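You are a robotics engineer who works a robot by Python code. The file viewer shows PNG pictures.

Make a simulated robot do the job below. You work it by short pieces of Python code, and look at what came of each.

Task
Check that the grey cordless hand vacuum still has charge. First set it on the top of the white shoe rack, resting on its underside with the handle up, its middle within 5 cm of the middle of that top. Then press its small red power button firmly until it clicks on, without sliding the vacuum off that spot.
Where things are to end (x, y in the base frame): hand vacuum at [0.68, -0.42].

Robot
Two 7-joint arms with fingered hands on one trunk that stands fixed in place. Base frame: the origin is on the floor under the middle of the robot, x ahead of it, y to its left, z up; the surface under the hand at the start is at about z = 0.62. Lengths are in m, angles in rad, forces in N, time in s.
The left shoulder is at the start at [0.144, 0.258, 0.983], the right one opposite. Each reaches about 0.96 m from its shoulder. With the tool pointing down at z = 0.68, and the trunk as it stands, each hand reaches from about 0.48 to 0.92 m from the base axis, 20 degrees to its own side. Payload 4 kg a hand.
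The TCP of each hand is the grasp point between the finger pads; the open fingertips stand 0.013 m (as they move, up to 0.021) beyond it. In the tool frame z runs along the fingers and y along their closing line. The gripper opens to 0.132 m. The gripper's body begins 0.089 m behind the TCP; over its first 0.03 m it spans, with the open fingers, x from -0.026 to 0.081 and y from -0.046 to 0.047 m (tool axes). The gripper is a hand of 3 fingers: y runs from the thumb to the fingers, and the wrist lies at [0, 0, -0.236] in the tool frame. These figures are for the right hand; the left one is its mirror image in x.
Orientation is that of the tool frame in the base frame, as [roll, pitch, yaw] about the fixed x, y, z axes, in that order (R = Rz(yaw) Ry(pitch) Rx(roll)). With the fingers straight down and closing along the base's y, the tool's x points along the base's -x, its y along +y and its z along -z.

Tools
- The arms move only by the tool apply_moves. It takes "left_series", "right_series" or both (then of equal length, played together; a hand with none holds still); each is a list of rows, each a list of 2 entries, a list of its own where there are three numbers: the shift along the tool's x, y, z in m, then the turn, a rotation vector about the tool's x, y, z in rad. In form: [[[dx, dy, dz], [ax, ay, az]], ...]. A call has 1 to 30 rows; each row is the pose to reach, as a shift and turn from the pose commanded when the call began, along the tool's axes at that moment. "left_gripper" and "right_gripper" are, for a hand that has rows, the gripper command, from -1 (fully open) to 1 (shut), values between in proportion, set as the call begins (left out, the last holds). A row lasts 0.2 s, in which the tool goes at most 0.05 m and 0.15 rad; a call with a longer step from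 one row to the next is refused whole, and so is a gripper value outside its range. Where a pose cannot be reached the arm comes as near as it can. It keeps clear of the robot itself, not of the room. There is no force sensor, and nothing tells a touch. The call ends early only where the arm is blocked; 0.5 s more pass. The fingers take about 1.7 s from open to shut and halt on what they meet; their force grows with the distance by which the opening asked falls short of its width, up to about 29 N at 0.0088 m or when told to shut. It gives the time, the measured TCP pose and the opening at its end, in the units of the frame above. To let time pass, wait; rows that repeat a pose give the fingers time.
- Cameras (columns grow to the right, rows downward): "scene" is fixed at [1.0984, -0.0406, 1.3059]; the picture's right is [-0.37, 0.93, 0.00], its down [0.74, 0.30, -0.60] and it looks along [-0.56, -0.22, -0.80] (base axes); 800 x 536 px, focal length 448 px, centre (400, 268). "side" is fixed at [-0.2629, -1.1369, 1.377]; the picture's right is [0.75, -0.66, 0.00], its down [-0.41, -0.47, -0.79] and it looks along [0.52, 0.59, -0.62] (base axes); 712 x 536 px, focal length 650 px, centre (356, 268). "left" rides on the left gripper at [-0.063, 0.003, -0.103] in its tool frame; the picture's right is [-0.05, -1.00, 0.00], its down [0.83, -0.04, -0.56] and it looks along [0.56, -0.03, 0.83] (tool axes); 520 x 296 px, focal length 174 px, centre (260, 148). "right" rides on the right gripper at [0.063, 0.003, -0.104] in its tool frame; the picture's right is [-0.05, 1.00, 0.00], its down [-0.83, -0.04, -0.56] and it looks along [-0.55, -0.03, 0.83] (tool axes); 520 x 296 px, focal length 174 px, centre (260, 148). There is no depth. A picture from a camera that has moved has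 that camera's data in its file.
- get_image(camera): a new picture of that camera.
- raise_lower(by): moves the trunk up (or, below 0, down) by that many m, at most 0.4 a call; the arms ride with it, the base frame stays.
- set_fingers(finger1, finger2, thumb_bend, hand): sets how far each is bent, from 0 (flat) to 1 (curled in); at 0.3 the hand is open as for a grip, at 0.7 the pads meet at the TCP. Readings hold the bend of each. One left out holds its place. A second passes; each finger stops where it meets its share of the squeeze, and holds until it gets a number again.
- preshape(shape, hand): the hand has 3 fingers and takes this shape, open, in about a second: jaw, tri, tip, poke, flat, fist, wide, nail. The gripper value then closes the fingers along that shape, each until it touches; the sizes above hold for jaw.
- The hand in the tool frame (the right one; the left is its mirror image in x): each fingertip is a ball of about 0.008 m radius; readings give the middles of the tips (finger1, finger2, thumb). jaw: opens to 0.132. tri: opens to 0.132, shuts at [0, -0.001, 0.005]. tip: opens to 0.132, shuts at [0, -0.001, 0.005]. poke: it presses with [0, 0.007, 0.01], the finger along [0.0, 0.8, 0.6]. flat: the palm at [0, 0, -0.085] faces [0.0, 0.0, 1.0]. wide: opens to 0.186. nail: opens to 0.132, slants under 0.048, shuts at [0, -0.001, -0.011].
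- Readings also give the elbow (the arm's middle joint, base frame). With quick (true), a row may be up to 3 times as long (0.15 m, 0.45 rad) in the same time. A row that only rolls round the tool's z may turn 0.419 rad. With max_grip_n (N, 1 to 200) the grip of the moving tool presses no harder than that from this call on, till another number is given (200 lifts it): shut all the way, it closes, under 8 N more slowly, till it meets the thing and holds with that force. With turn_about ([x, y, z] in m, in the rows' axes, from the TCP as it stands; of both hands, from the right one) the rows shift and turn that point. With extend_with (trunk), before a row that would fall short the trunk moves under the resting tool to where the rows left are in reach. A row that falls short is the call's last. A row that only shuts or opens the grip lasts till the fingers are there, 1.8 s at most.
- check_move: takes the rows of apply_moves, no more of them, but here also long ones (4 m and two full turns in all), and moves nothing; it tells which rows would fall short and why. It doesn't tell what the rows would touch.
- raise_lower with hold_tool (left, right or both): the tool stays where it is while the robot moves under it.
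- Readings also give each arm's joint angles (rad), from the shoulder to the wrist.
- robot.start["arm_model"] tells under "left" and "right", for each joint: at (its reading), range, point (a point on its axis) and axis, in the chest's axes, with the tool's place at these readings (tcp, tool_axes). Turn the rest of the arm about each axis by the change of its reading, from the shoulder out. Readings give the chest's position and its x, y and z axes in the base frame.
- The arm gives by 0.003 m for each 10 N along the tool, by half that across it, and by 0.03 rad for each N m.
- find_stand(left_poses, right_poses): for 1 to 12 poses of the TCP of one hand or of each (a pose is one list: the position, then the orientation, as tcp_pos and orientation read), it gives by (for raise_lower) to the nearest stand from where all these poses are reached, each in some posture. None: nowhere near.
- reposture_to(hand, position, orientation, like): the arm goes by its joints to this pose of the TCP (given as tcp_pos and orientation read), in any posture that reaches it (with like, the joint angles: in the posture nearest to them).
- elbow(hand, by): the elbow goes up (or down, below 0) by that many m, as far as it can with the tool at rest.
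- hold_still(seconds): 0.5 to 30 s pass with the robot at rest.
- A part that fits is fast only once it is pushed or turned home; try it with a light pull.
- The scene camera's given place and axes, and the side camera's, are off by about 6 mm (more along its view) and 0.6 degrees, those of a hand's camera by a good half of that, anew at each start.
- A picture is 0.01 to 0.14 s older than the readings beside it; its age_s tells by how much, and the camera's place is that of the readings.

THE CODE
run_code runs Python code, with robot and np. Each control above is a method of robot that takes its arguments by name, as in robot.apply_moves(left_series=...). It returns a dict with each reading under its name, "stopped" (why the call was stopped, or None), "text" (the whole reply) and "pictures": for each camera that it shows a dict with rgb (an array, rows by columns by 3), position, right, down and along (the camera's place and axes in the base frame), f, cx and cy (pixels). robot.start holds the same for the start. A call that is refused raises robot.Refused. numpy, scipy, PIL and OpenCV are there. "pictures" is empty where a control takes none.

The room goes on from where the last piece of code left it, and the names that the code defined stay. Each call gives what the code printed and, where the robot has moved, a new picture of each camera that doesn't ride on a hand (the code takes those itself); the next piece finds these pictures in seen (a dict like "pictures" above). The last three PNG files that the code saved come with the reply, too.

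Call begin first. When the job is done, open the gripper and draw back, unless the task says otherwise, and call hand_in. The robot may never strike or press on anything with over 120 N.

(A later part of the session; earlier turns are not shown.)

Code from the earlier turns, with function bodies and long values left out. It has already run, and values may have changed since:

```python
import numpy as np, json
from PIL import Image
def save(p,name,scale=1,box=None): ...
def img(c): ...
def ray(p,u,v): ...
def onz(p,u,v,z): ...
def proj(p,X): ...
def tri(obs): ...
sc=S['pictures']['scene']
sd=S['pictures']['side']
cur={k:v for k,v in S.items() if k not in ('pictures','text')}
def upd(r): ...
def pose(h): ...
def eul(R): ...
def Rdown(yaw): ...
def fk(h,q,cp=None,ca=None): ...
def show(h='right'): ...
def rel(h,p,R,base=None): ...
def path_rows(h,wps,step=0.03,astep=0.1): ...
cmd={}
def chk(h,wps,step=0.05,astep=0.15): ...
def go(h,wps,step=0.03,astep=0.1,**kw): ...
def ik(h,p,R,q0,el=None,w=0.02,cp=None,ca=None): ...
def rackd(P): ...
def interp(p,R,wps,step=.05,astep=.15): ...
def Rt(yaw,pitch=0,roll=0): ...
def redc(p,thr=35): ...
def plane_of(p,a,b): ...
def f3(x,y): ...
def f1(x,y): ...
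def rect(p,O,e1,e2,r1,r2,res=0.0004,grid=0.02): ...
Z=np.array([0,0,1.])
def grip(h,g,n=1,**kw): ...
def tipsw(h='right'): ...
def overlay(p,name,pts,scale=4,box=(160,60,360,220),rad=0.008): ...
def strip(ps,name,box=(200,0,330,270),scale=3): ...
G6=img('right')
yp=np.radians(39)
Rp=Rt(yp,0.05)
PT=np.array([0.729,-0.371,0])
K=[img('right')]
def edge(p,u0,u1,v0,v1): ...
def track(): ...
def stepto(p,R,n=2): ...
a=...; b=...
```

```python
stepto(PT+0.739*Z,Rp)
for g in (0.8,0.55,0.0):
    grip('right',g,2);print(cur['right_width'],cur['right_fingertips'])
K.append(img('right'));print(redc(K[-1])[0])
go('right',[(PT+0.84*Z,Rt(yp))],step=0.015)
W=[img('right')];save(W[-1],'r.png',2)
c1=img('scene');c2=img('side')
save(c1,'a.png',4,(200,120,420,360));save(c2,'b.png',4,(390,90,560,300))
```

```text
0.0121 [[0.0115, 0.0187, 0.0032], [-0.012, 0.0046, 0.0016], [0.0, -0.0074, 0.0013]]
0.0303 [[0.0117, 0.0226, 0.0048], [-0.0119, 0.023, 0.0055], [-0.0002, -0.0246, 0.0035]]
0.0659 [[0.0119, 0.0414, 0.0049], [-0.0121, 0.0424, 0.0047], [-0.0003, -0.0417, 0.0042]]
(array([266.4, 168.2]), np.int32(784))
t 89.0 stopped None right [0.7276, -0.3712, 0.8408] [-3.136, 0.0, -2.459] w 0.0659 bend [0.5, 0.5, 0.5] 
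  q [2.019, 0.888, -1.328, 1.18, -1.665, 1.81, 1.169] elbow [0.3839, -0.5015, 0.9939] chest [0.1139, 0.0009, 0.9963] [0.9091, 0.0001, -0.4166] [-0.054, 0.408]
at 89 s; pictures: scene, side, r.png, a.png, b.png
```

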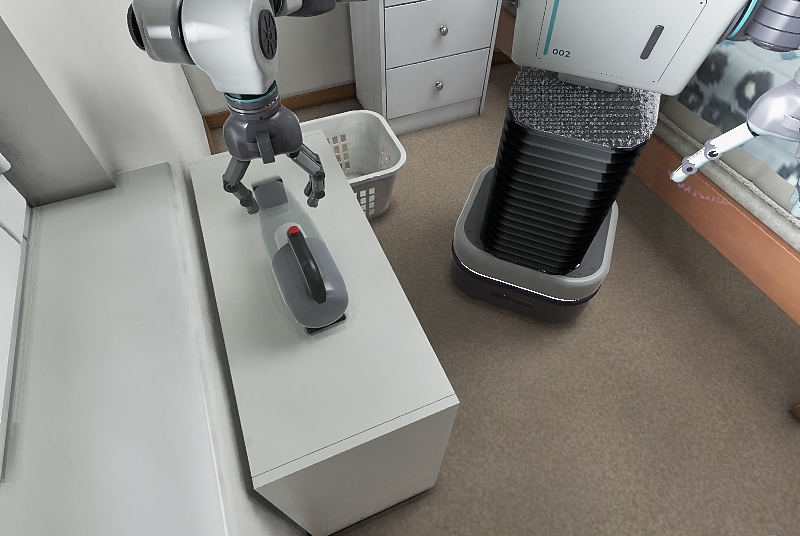

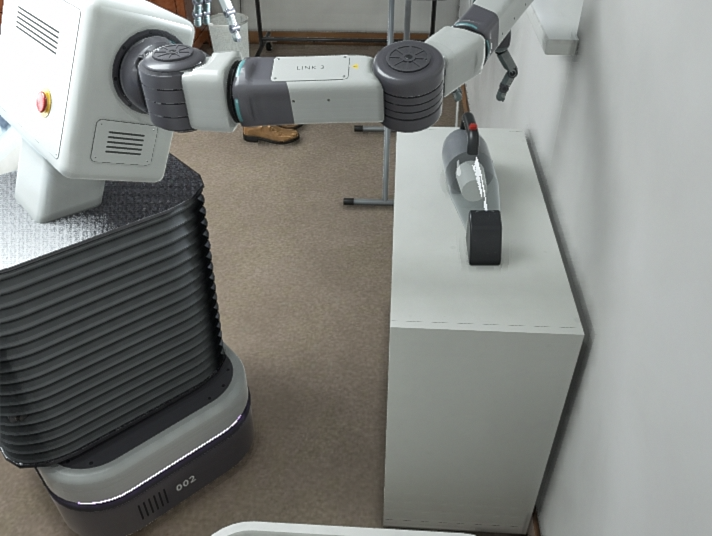

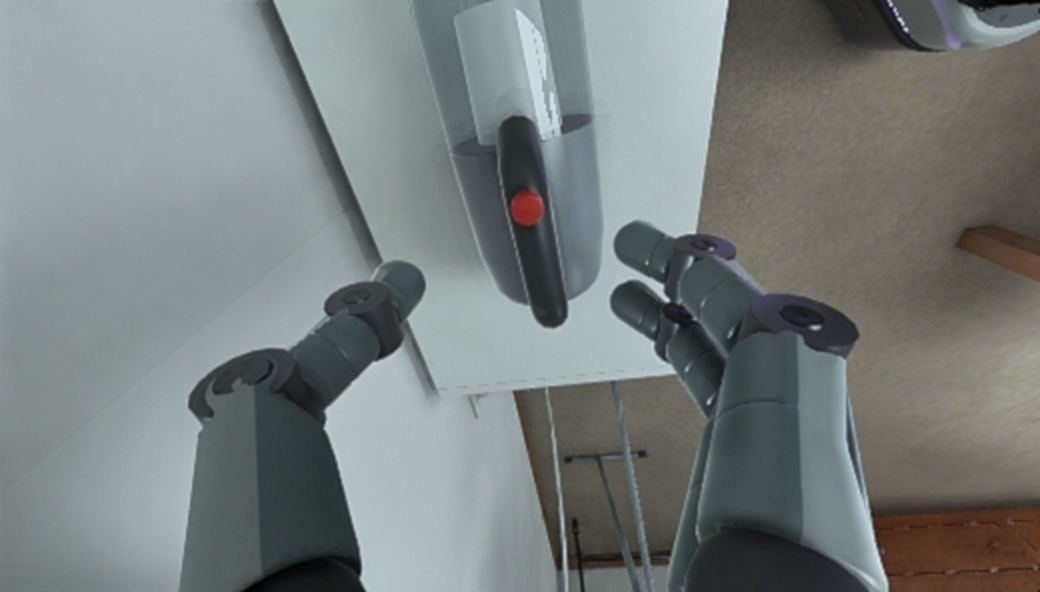

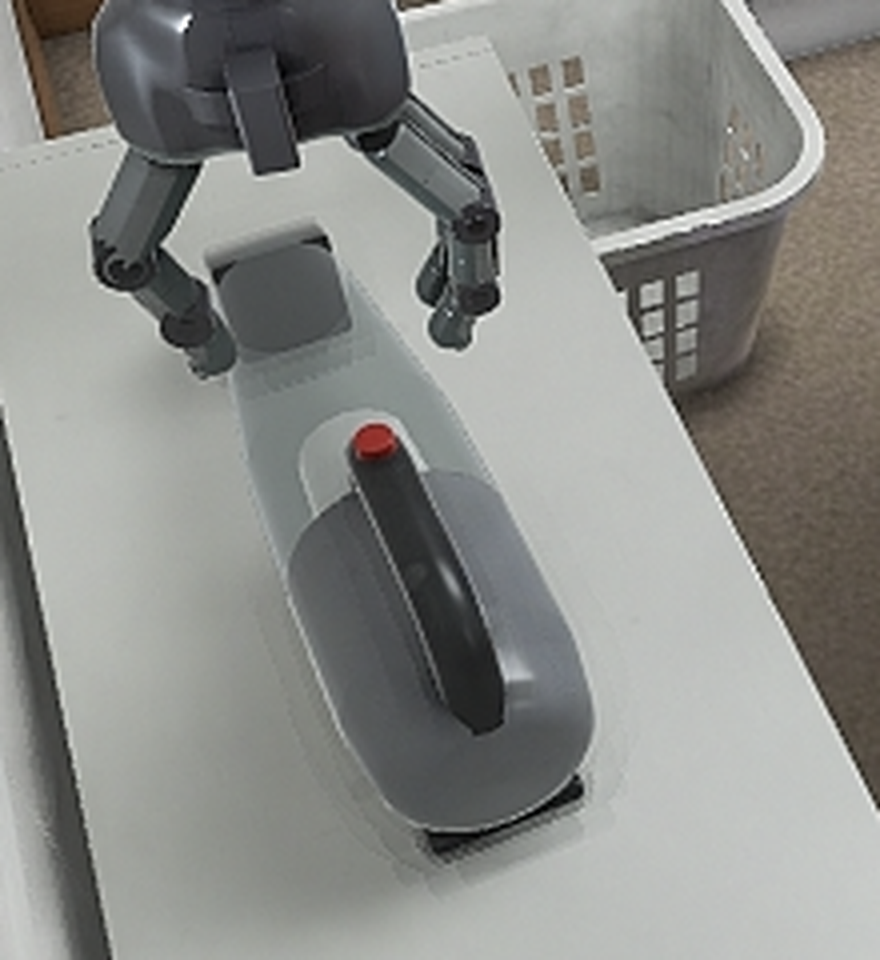

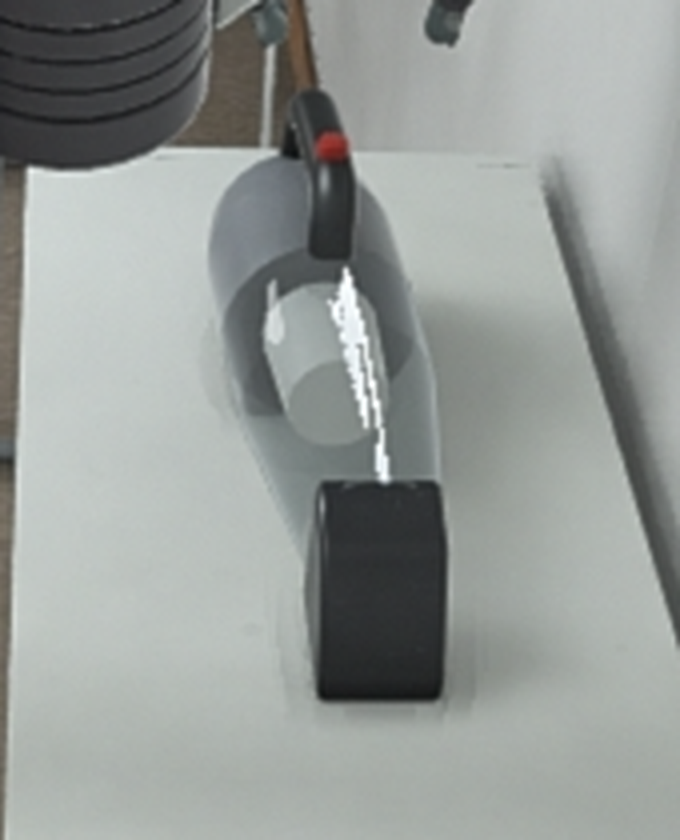

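```python
cb=[redc(c1),redc(c2),redc(W[0]),redc(K[-1])];print([c[:3] for c in cb])
Bt,res=tri([(W[0],*redc(W[0])[0][0]),(K[-1],*redc(K[-1])[0][0])]);print('button hand cam',Bt,res)
print('button fixed cams',tri([(c1,200+374/4,120+440/4),(c2,390+331/4,90+143/4)]))
nose=onz(c2,390+380/4,90+700/4,0.62);rear=onz(c1,200+508/4,120+830/4,0.62);print('nose',nose,'foot rear',rear,'mid',(nose+rear)/2)
# the middle of the top from its corners, in the same cameras
print('top mid scene',np.mean([onz(sc,u,v,.62) for u,v in((189,161),(321,129),(459,402),(253,488))],0),'side',np.mean([onz(sd,u,v,.62) for u,v in((584,333),(390,326),(396,126),(526,129))],0))
print('button on z .774: scene',onz(c1,200+374/4,120+440/4,.774),'side',onz(c2,390+331/4,90+143/4,.774))
r=upd(robot.preshape(shape='poke',hand='right'));show();print(cur['right_fingertips'])
W.append(img('right'));save(W[-1],'r.png',2);save(img('scene'),'a.png',4,(180,80,400,320))
```

```text
[[(array([293.8, 230.5]), np.int32(73))], [(array([0.5, 3. ]), np.int32(6)), (array([155.8,   1.1]), np.int32(15)), (array([173.9,   5.6]), np.int32(219))], [(array([263.5, 104.3]), np.int32(220)), (array([514.8, 265.7]), np.int32(164)), (array([466.5, 259.9]), np.int32(8))], [(array([266.4, 168.2]), np.int32(784))]]
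button hand cam [ 0.7263 -0.3687  0.7725] [array([ 0.0389, -0.0089]), array([-0.0492, -0.0113])]
button fixed cams (array([ 0.7273, -0.368 ,  0.7815]), [array([ 1.2899, -0.2374]), array([ 0.9748, -0.0053])])
nose [ 0.5599 -0.5643  0.62  ] foot rear [ 0.7904 -0.3022  0.62  ] mid [ 0.6752 -0.4332  0.62  ]
top mid scene [ 0.6753 -0.428   0.62  ] side [ 0.6939 -0.4123  0.62  ]
button on z .774: scene [ 0.7232 -0.3744  0.774 ] side [ 0.7384 -0.3568  0.774 ]
t 90.6 stopped None right [0.7292, -0.3709, 0.8406] [-3.136, -0.002, -2.459] w 0.0 bend [0.73, 0.73, 1.0] 
  q [2.019, 0.888, -1.33, 1.18, -1.665, 1.81, 1.169] elbow [0.3839, -0.5015, 0.9939] chest [0.1142, 0.0008, 0.9962] [0.909, 0.0001, -0.4169] [-0.054, 0.408]
[[0.0121, 0.0158, -0.0175], [-0.012, 0.0157, -0.0176], [0.0, 0.0265, -0.0133]]
at 91 s; pictures: scene, side, r.png, a.png
```

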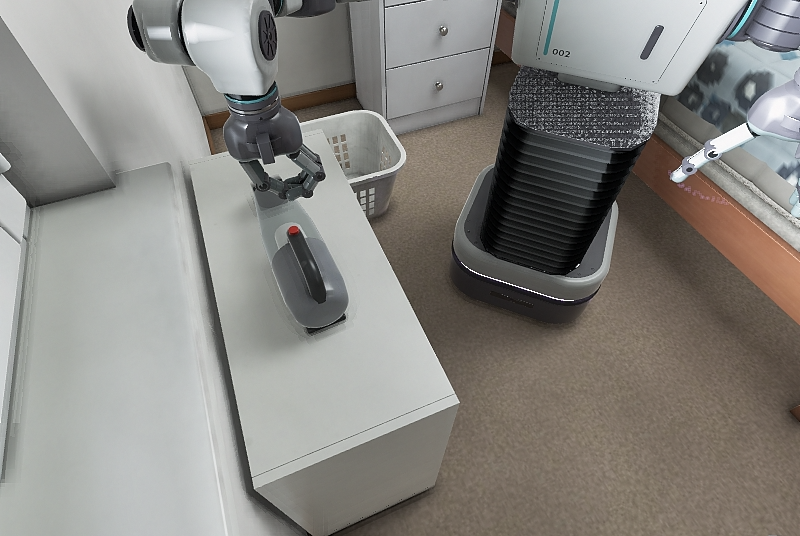

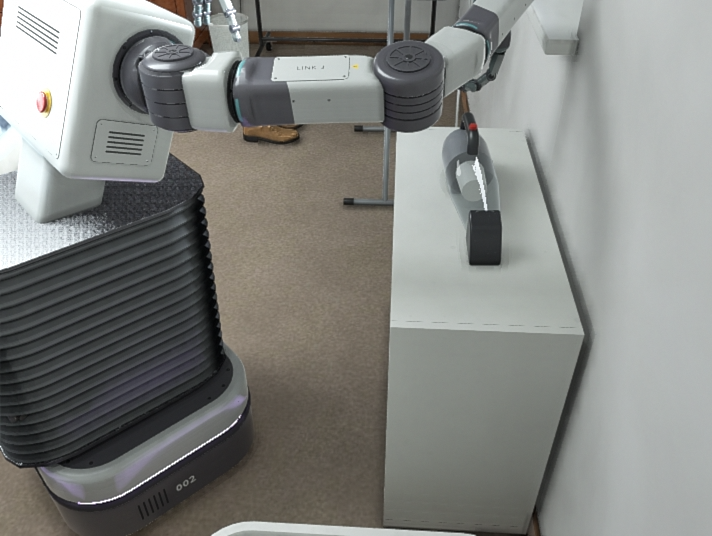

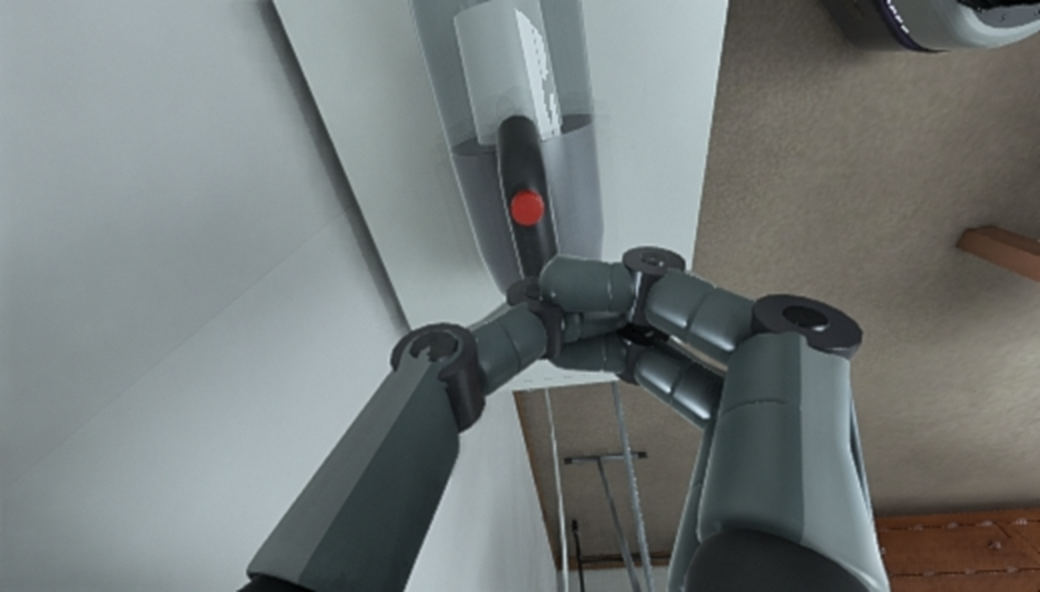

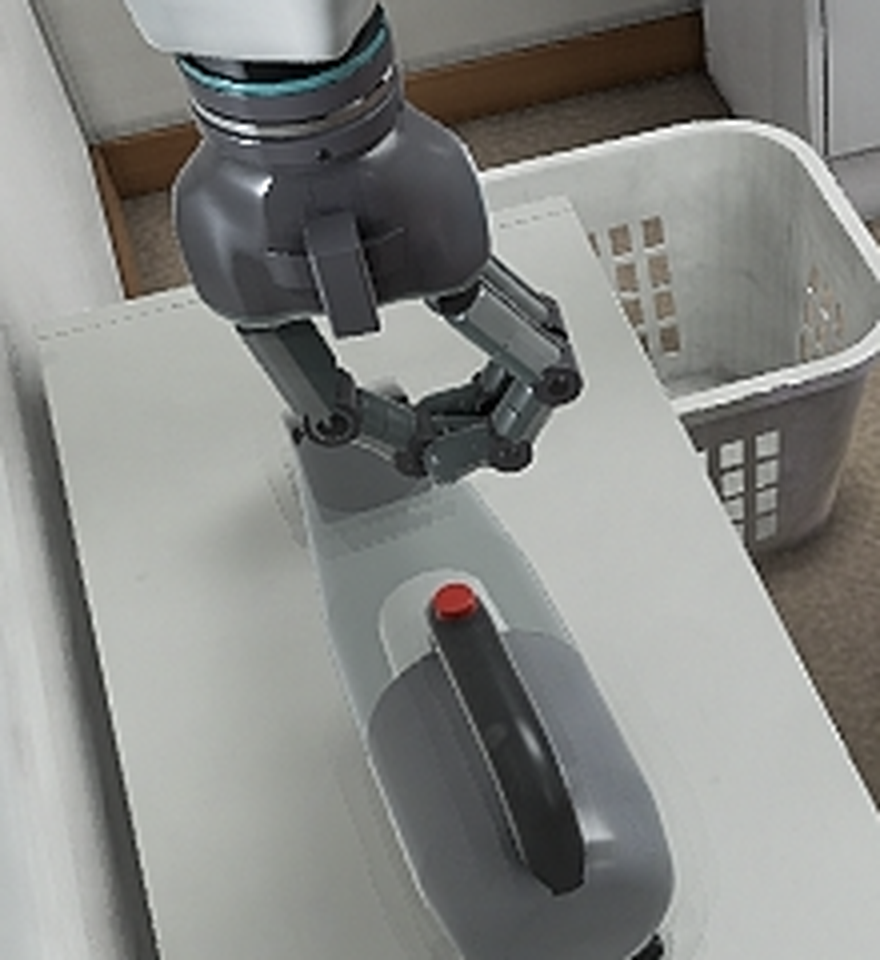

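```python
print(r['text'][-900:])
upd(robot.hold_still(seconds=1));print(cur['right_bend'],cur['right_fingertips'])
grip('right',-1,2);print('open',cur['right_shape'],cur['right_bend'],cur['right_fingertips'])
save(img('right'),'r.png',2)
upd(robot.preshape(shape='jaw',hand='right'));print('jaw',cur['right_bend'],cur['right_fingertips'])
upd(robot.preshape(shape='poke',hand='right'));upd(robot.hold_still(seconds=1));print('poke',cur['right_bend'],cur['right_fingertips'])
save(img('right'),'r2.png',2);save(img('scene'),'a.png',4,(180,80,400,320))
```

```text
time: 90.6
left_tcp_pos: [0.4985, 0.2198, 0.8791]
left_orientation: [3.139, -0.002, -3.141]
left_width: 0.132
left_shape: jaw
left_bend: [0.3, 0.3, 0.3]
left_fingertips: [[-0.0117, 0.0741, 0.005], [0.0116, 0.0743, 0.0057], [-0.0002, -0.0753, 0.0045]]
left_joint angles: [2.1, 1.066, -1.318, 2.047, -1.365, 1.85, -0.555]
left_elbow: [0.3316, 0.5409, 1.0093]
right_tcp_pos: [0.7292, -0.3709, 0.8406]
right_orientation: [-3.136, -0.002, -2.459]
right_width: 0.0
right_shape: poke
right_bend: [0.73, 0.73, 1.0]
right_fingertips: [[0.0121, 0.0158, -0.0175], [-0.012, 0.0157, -0.0176], [0.0, 0.0265, -0.0133]]
right_joint angles: [2.019, 0.888, -1.33, 1.18, -1.665, 1.81, 1.169]
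right_elbow: [0.3839, -0.5015, 0.9939]
trunk travel left (down, up): [-0.054, 0.408]
chest position: [0.1142, 0.0008, 0.9962]
chest axes: [[0.909, 0.0001, -0.4169], [0.0, 1.0, 0.0003], [0.4169, -0.0002, 0.909]]
[0.73, 0.73, 1.0] [[0.0118, 0.0159, -0.0204], [-0.0118, 0.0159, -0.0199], [0.0, 0.0267, -0.016]]
open poke [0.73, 0.73, 1.0] [[0.0118, 0.0159, -0.0204], [-0.0118, 0.0159, -0.0199], [0.0, 0.0267, -0.016]]
jaw [0.31, 0.33, 0.31] [[0.012, 0.0719, 0.0062], [-0.0117, 0.0694, 0.007], [0.0001, -0.0699, 0.0072]]
poke [0.73, 0.73, 1.0] [[0.0114, 0.0159, -0.0203], [-0.0117, 0.016, -0.0197], [0.0, 0.0278, -0.0167]]
at 96 s; pictures: scene, side, r.png, r2.png, a.png
```

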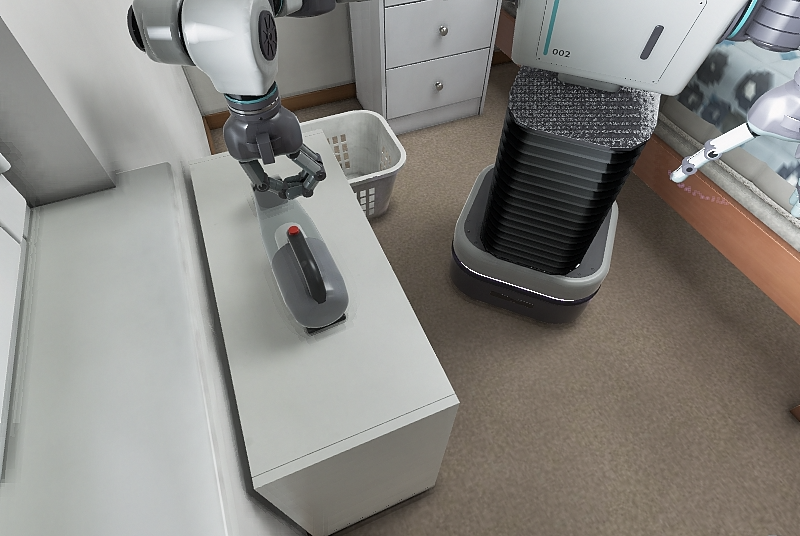

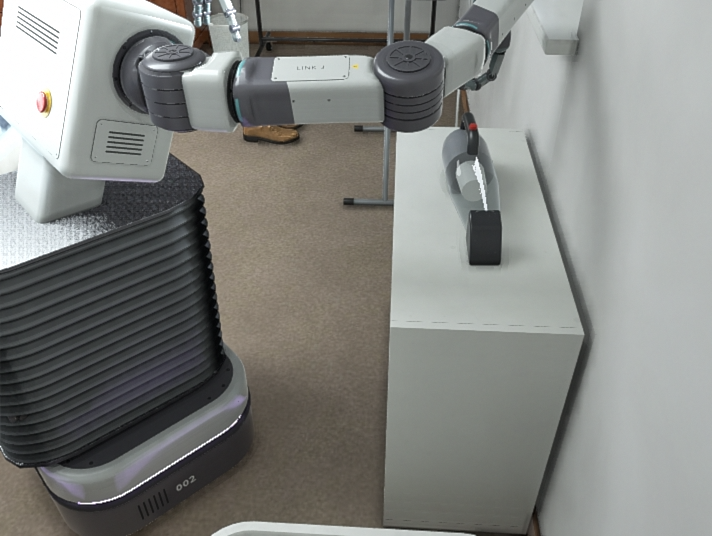

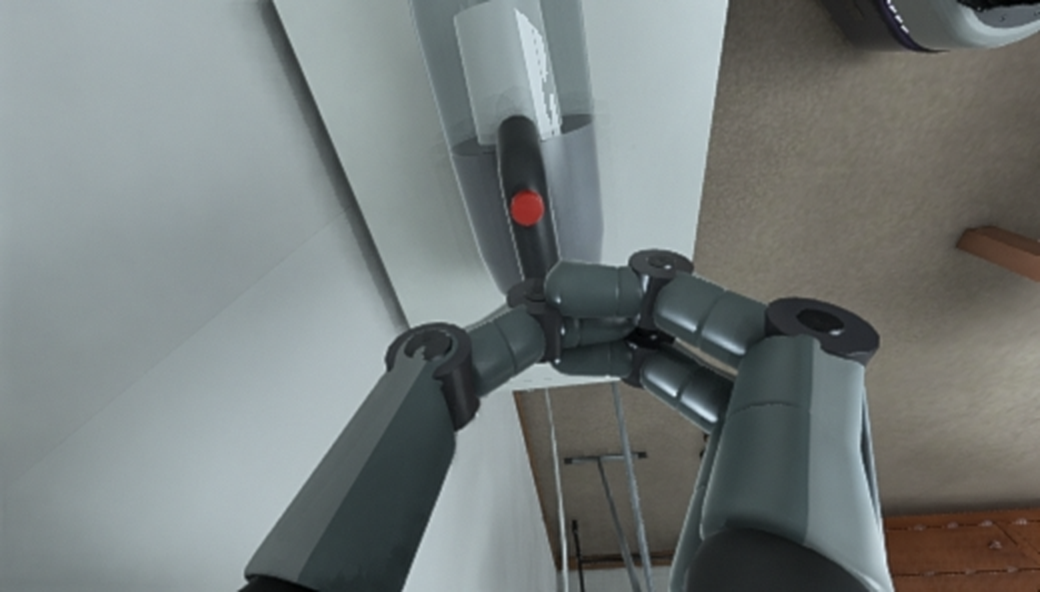

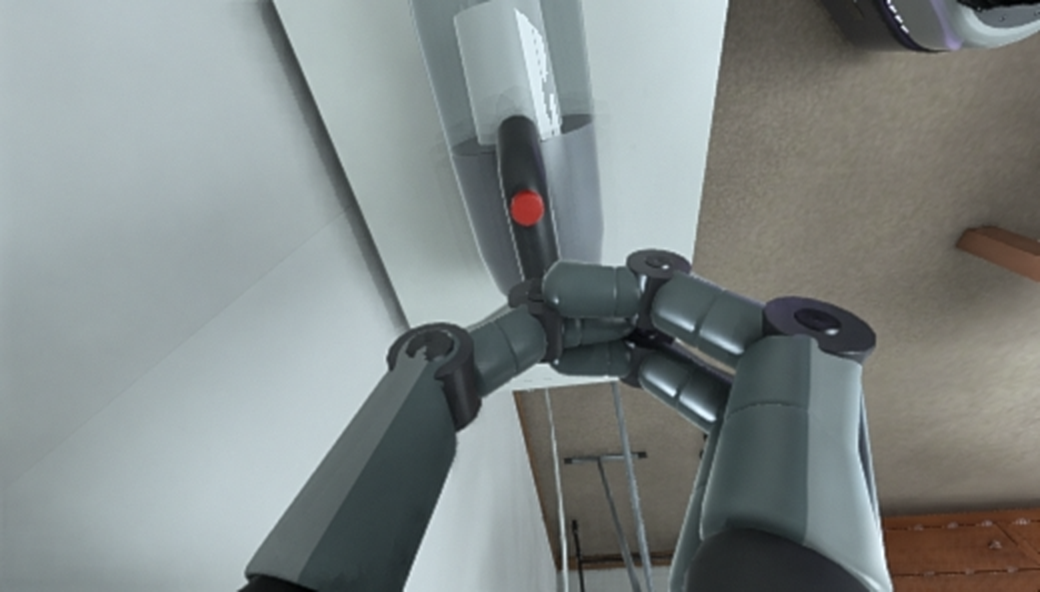

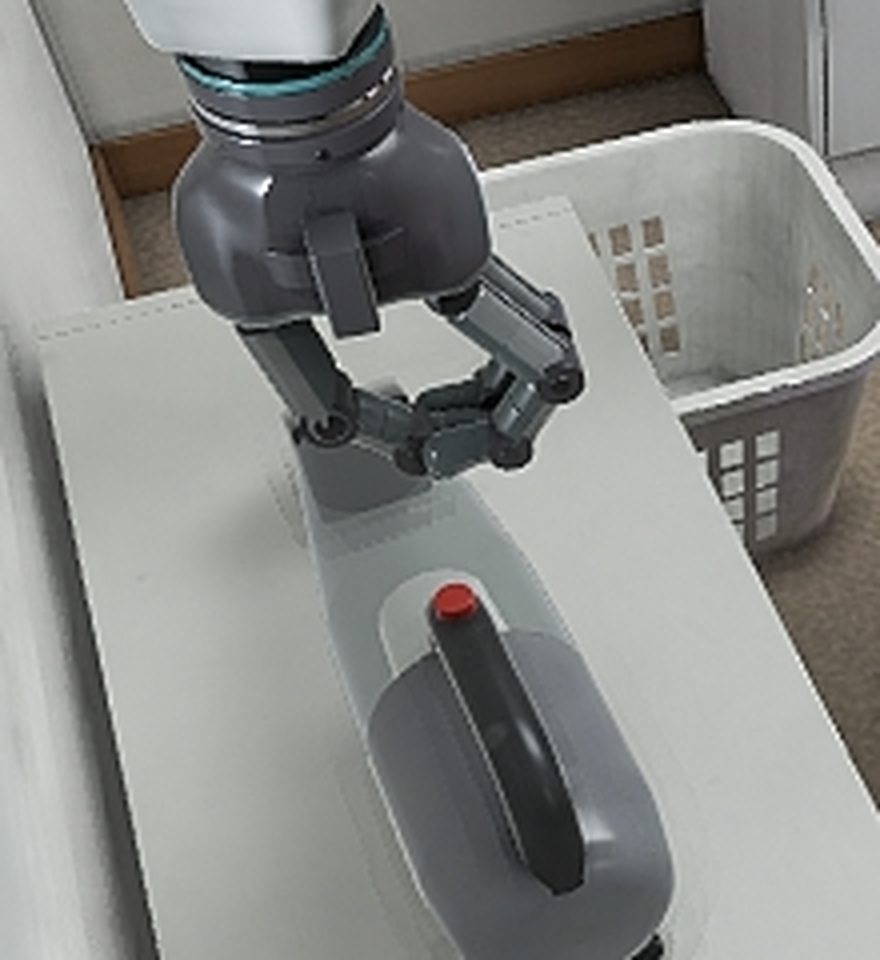

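```python
upd(robot.preshape(shape='jaw',hand='right'));upd(robot.hold_still(seconds=0.6))
r=upd(robot.set_fingers(finger1=0.2,finger2=0.2,thumb_bend=0.72,hand='right'));print(cur['right_bend'],cur['right_fingertips'])
upd(robot.hold_still(seconds=1));print(cur['right_bend'],cur['right_fingertips']);show()
W.append(img('right'));overlay(W[-1],'r.png',list(tipsw())+[Bt],box=(160,40,460,240),scale=3);save(img('scene'),'a.png',4,(180,80,400,320))
```

```text
[0.21, 0.2, 0.36] [[0.0118, 0.0838, 0.0009], [-0.0127, 0.0839, 0.001], [-0.0005, -0.0178, 0.01]]
[0.21, 0.2, 0.73] [[0.0118, 0.0838, 0.0009], [-0.0127, 0.0839, 0.001], [-0.0004, -0.0043, 0.0019]]
t 99.4 stopped None right [0.7292, -0.3708, 0.8405] [-3.136, -0.002, -2.459] w 0.0746 bend [0.21, 0.2, 0.73] 
  q [2.019, 0.888, -1.33, 1.18, -1.665, 1.81, 1.169] elbow [0.3839, -0.5015, 0.9939] chest [0.1142, 0.0008, 0.9962] [0.9089, 0.0001, -0.4169] [-0.054, 0.408]
at 99 s; pictures: scene, side, r.png, a.png
```

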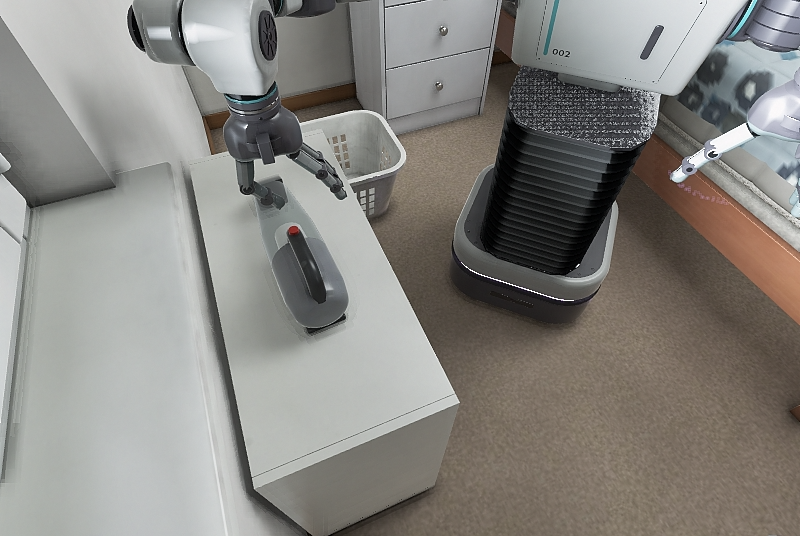

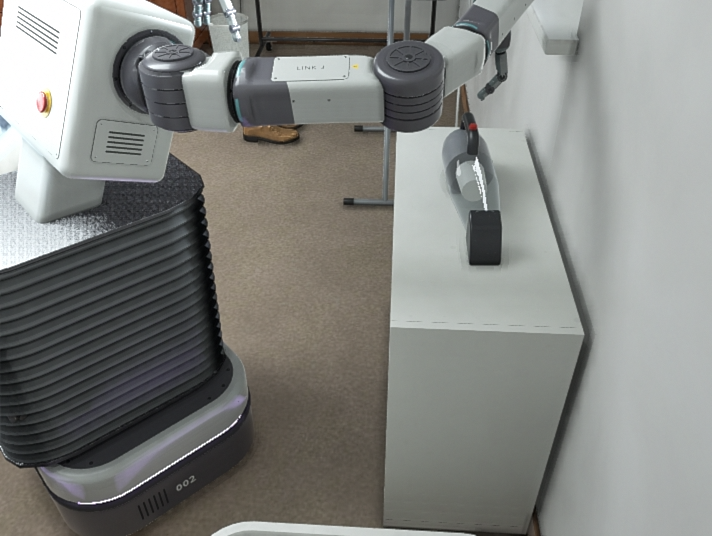

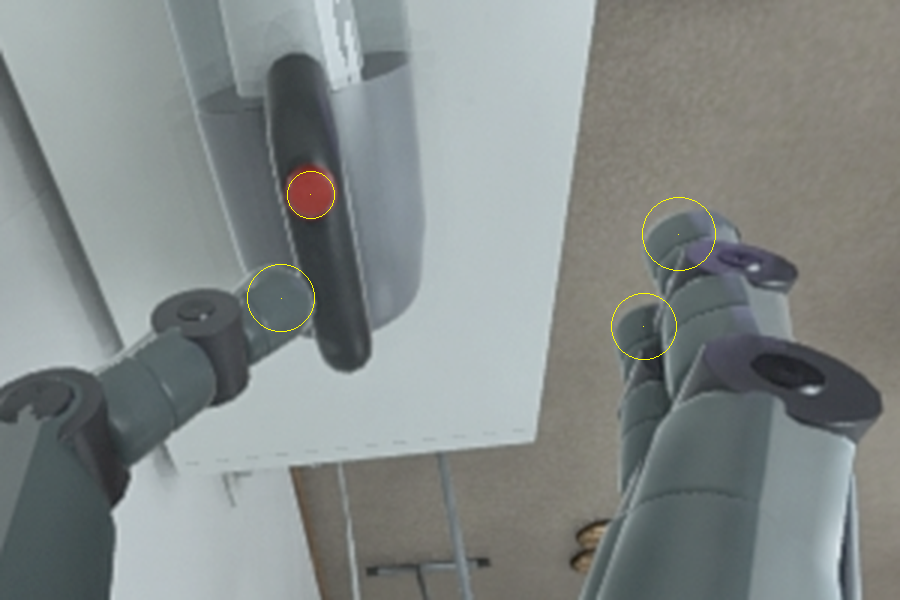

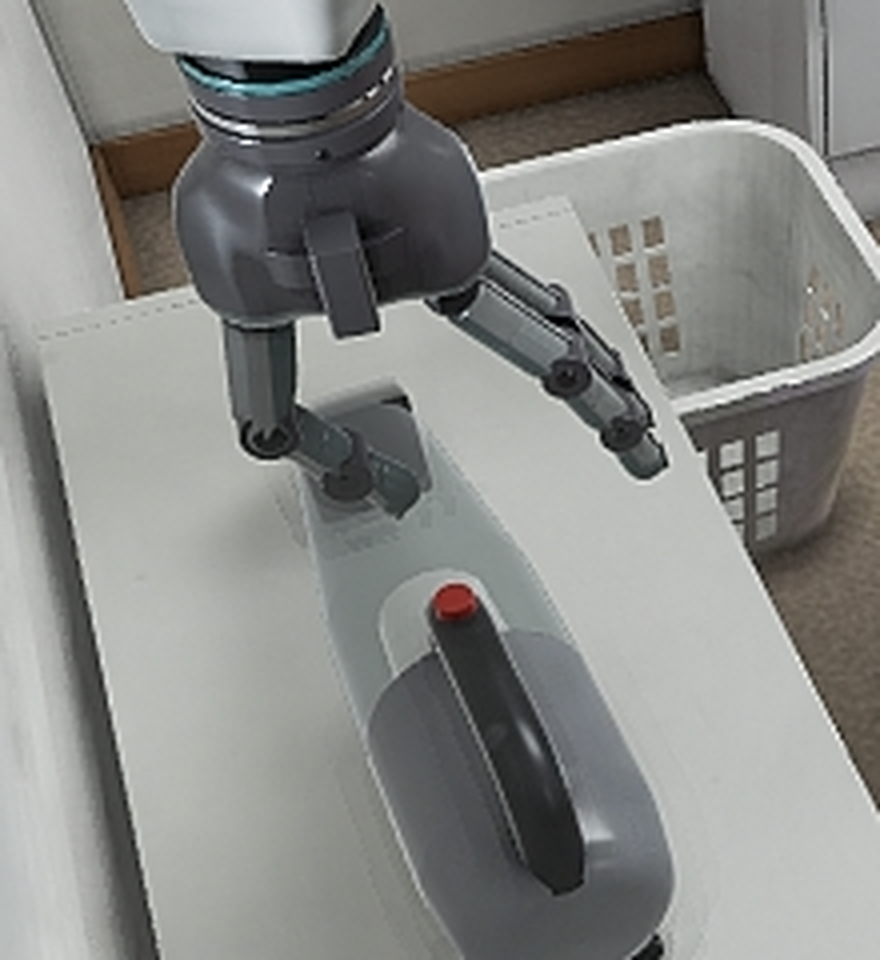

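```python
yq=np.radians(139);Rq=Rt(yq)
tip=np.array([-0.0002,-0.0043,0.002])
Bq=np.array([0.7255,-0.3695,0.773])
def tcp_for(gap,Bq_=None): return (Bq if Bq_ is None else Bq_)+(0.008+gap)*Z-Rq@tip
wps=[(tcp_for(0.06),Rq)];chk('right',wps+[(tcp_for(-0.02),Rq)])
go('right',wps,astep=0.12);W.append(img('right'))
go('right',[(tcp_for(0.025),Rq)],step=0.012);W.append(img('right'))
for p in W[-2:]: print(redc(p)[:3])
overlay(W[-1],'r.png',list(tipsw())+[Bq],box=(180,60,340,200),scale=6)
save(img('scene'),'a.png',8,(240,170,350,280));save(img('side'),'b.png',8,(430,70,520,180))
```

```text
14 every row is in reach
right fingertips at the last pose, as now bent (base frame): [[0.676, -0.444, 0.762], [0.658, -0.429, 0.762], [0.726, -0.369, 0.761]]
t 102.9 stopped None right [0.7237, -0.3733, 0.8443] [3.14, 0.001, -0.713] w 0.0752 bend [0.21, 0.2, 0.72] 
  q [2.021, 0.904, -1.342, 1.196, -1.651, 1.808, -0.572] elbow [0.375, -0.506, 0.9993] chest [0.1135, -0.0009, 0.9988] [0.9105, 0.0001, -0.4134] [-0.054, 0.408]
t 104.0 stopped None right [0.7214, -0.3742, 0.8073] [3.141, -0.002, -0.718] w 0.0752 bend [0.21, 0.2, 0.72] 
  q [1.965, 0.922, -1.349, 1.223, -1.658, 1.749, -0.562] elbow [0.3735, -0.5098, 0.9855] chest [0.1136, -0.0009, 0.9988] [0.9105, 0.0001, -0.4134] [-0.054, 0.408]
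[(array([255.8, 106.3]), np.int32(166)), (array([ 57.6, 281.1]), np.int32(1031)), (array([ 14.9, 261.8]), np.int32(260))]
[(array([253.7, 119.2]), np.int32(195)), (array([ 10.5, 241.8]), np.int32(6)), (array([ 41.7, 276.1]), np.int32(1382))]
at 104 s; pictures: scene, side, r.png, a.png, b.png
```

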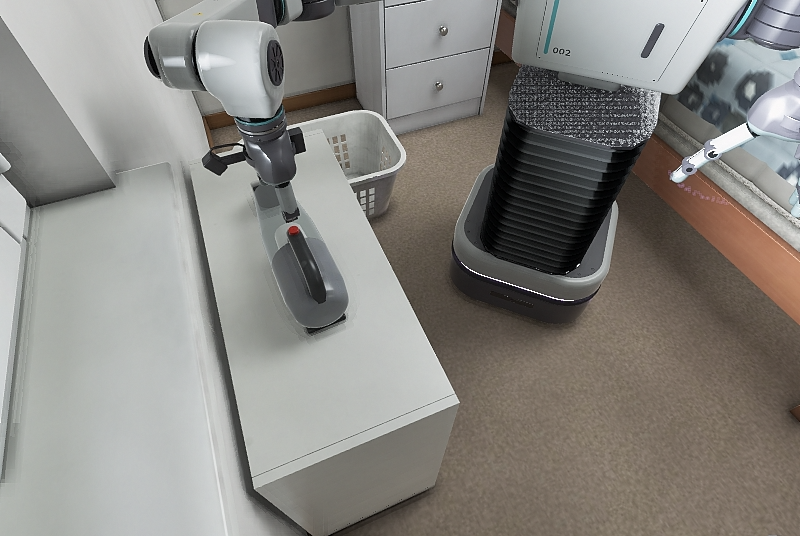

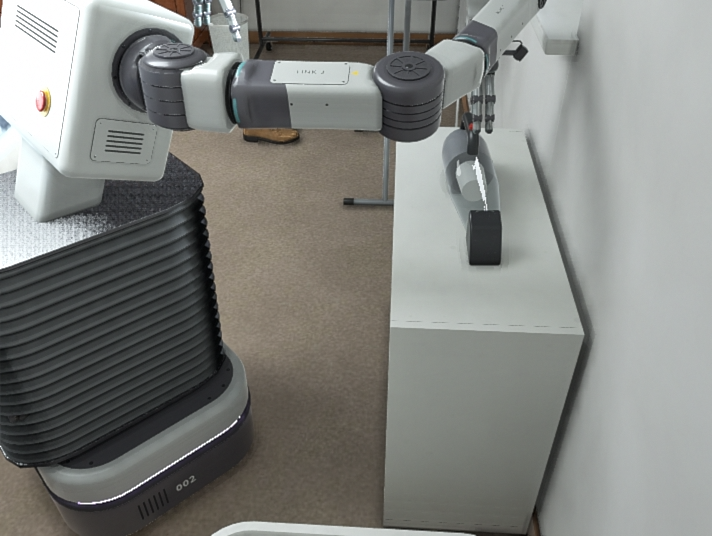

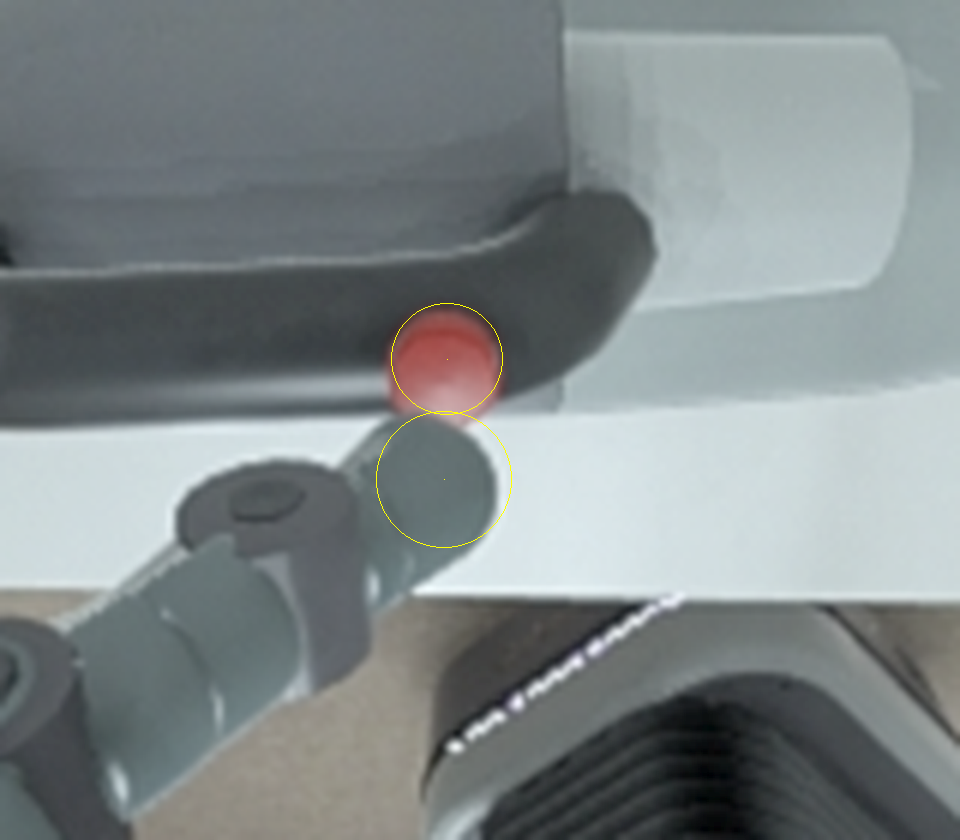

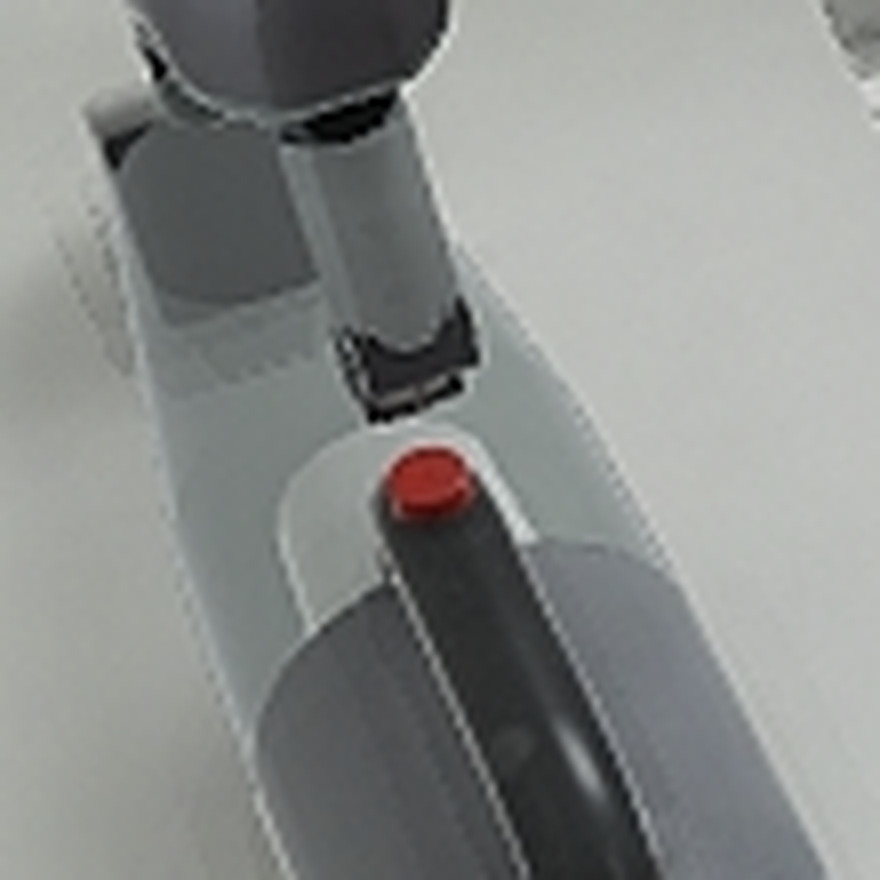

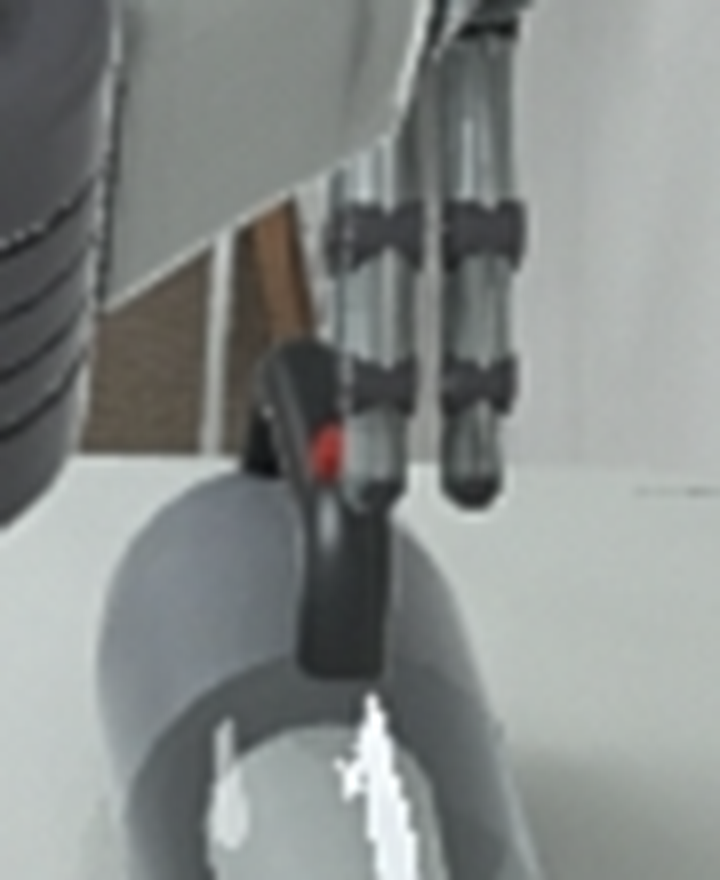

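```python
ref={'right':W[-1],'scene':img('scene'),'side':img('side')}
Bq=Bq+Rq@np.array([-0.001,0.001,0])
Q=[];QS=[]
def press(gap,n=2):
    r=stepto(tcp_for(gap),Rq,n);k=img('right');s=img('scene');Q.append(k);QS.append(s)
    d=np.array(cur['right_tcp_pos'])-cmd['right'][0]
    print('gap %.4f'%gap,'arm off (tool axes)',Rq.T@d,'thumb',cur['right_fingertips'][2],'tipz %.4f'%(tipsw()[2][2]-0.008),'ori',cur['right_orientation'],'btn scene',[c for c in redc(s) if abs(c[0][0]-294)<15][:1])
    return r
for g in (0.012,0.004,0.0,-0.003,-0.006): press(g)
strip(Q[1:],'r.png',box=(220,95,290,175),scale=4)
strip(QS[1:],'a.png',box=(275,205,315,250),scale=7)
```

```text
gap 0.0120 arm off (tool axes) [-0.0013  0.0018 -0.0008] thumb [-0.0002, -0.0058, 0.0008] tipz 0.7870 ori [3.141, -0.002, -0.718] btn scene [(array([293.8, 230.5]), np.int32(71))]
gap 0.0040 arm off (tool axes) [-0.0015  0.0011  0.    ] thumb [-0.0002, -0.0058, 0.0008] tipz 0.7782 ori [3.141, -0.002, -0.718] btn scene [(array([294.8, 232. ]), np.int32(30))]
gap 0.0000 arm off (tool axes) [-0.0002 -0.0008  0.0005] thumb [0.0001, -0.0035, 0.0016] tipz 0.7729 ori [-3.141, -0.002, -0.718] btn scene [(array([294.9, 232.6]), np.int32(25))]
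gap -0.0030 arm off (tool axes) [-0.0004  0.     -0.0041] thumb [0.0002, -0.0033, 0.0011] tipz 0.7750 ori [-3.139, -0.003, -0.718] btn scene [(array([294.6, 232.6]), np.int32(33))]
gap -0.0060 arm off (tool axes) [-0.0005 -0.0011 -0.0027] thumb [0.0003, 0.0009, -0.0025] tipz 0.7742 ori [-3.139, -0.001, -0.716] btn scene []
at 108 s; pictures: scene, side, r.png, a.png
```

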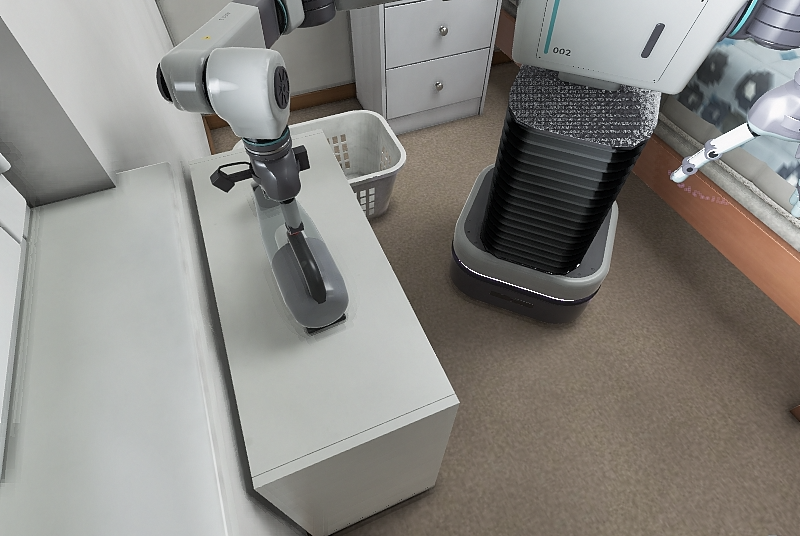

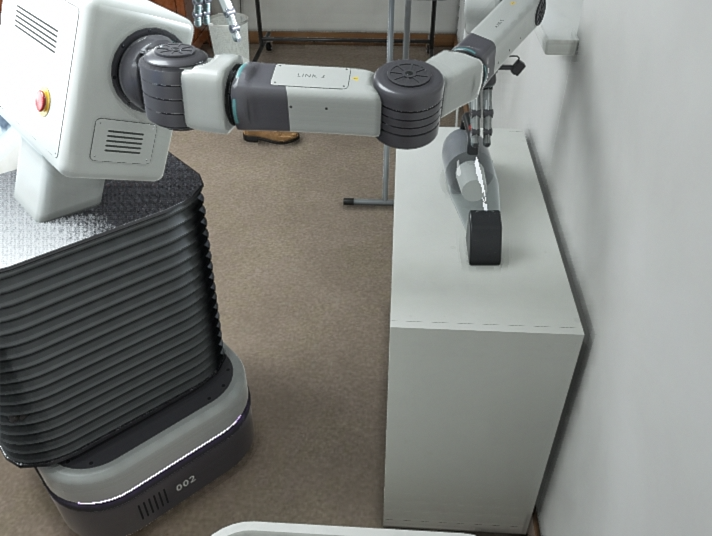

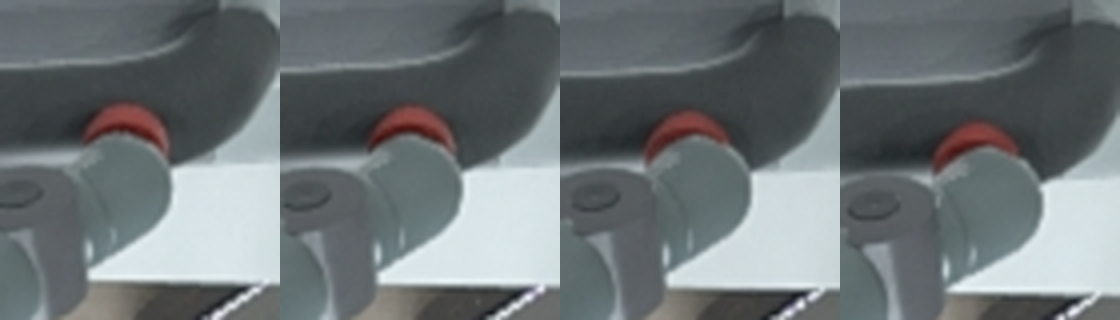

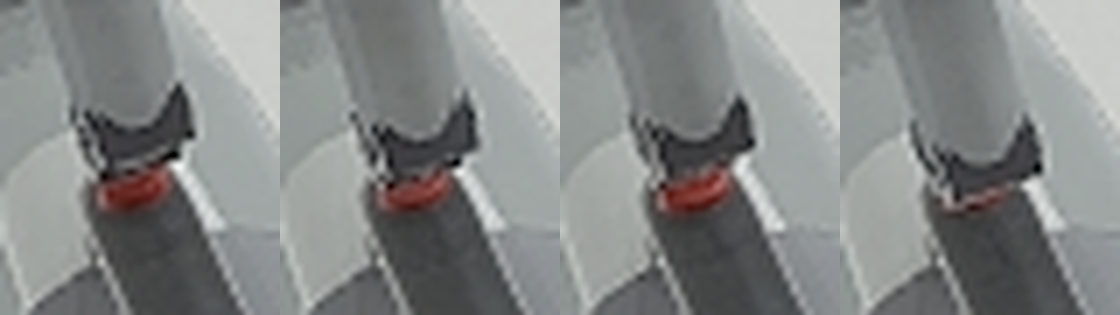

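```python
go('right',[(tcp_for(0.025,Bq-Rq@np.array([-0.001,0.001,0])),Rq)],step=0.008)
aft={'right':img('right'),'scene':img('scene'),'side':img('side')}
def cmp(ps,name,box,scale):
    w=(box[2]-box[0])*scale;im=Image.new('RGB',(w*len(ps),(box[3]-box[1])*scale))
    for i,p in enumerate(ps): im.paste(Image.fromarray(p['rgb']).crop(box).resize((w,im.height),Image.BICUBIC),(i*w,0))
    im.save(name)
cmp([ref['scene'],aft['scene']],'a.png',(278,215,312,250),14)
cmp([ref['right'],aft['right']],'b.png',(220,85,295,150),7)
for p in (ref['scene'],aft['scene']): print(redc(p)[:1],p['rgb'][228:232,292:296].mean((0,1)))
go('right',[(tcp_for(0.06),Rq)],step=0.015)
upd(robot.preshape(shape='flat',hand='right'));upd(robot.hold_still(seconds=1));print(cur['right_bend'],cur['right_fingertips'])
save(img('right'),'r.png',2)
```

```text
t 109.6 stopped None right [0.7228, -0.3741, 0.8076] [3.139, -0.001, -0.717] w 0.0756 bend [0.21, 0.2, 0.71] 
  q [1.998, 0.925, -1.393, 1.222, -1.635, 1.737, -0.564] elbow [0.375, -0.5093, 0.9904] chest [0.1138, -0.0001, 0.9969] [0.909, 0.0001, -0.4168] [-0.054, 0.408]
[(array([293.8, 230.5]), np.int32(73))] [143.6875  46.5625  40.75  ]
[(array([293.7, 230.5]), np.int32(74))] [144.375  47.25   40.875]
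t 110.7 stopped None right [0.7214, -0.3749, 0.8432] [3.139, 0.001, -0.717] w 0.0755 bend [0.21, 0.2, 0.71] 
  q [2.049, 0.913, -1.374, 1.201, -1.63, 1.801, -0.569] elbow [0.3754, -0.5078, 1.0007] chest [0.1141, -0.0001, 0.9969] [0.9089, 0.0001, -0.417] [-0.054, 0.408]
[0.54, 0.54, 0.16] [[0.0118, 0.0285, 0.0159], [-0.0117, 0.0292, 0.016], [-0.0003, 0.0261, -0.0014]]
at 113 s; pictures: scene, side, a.png, b.png, r.png
```

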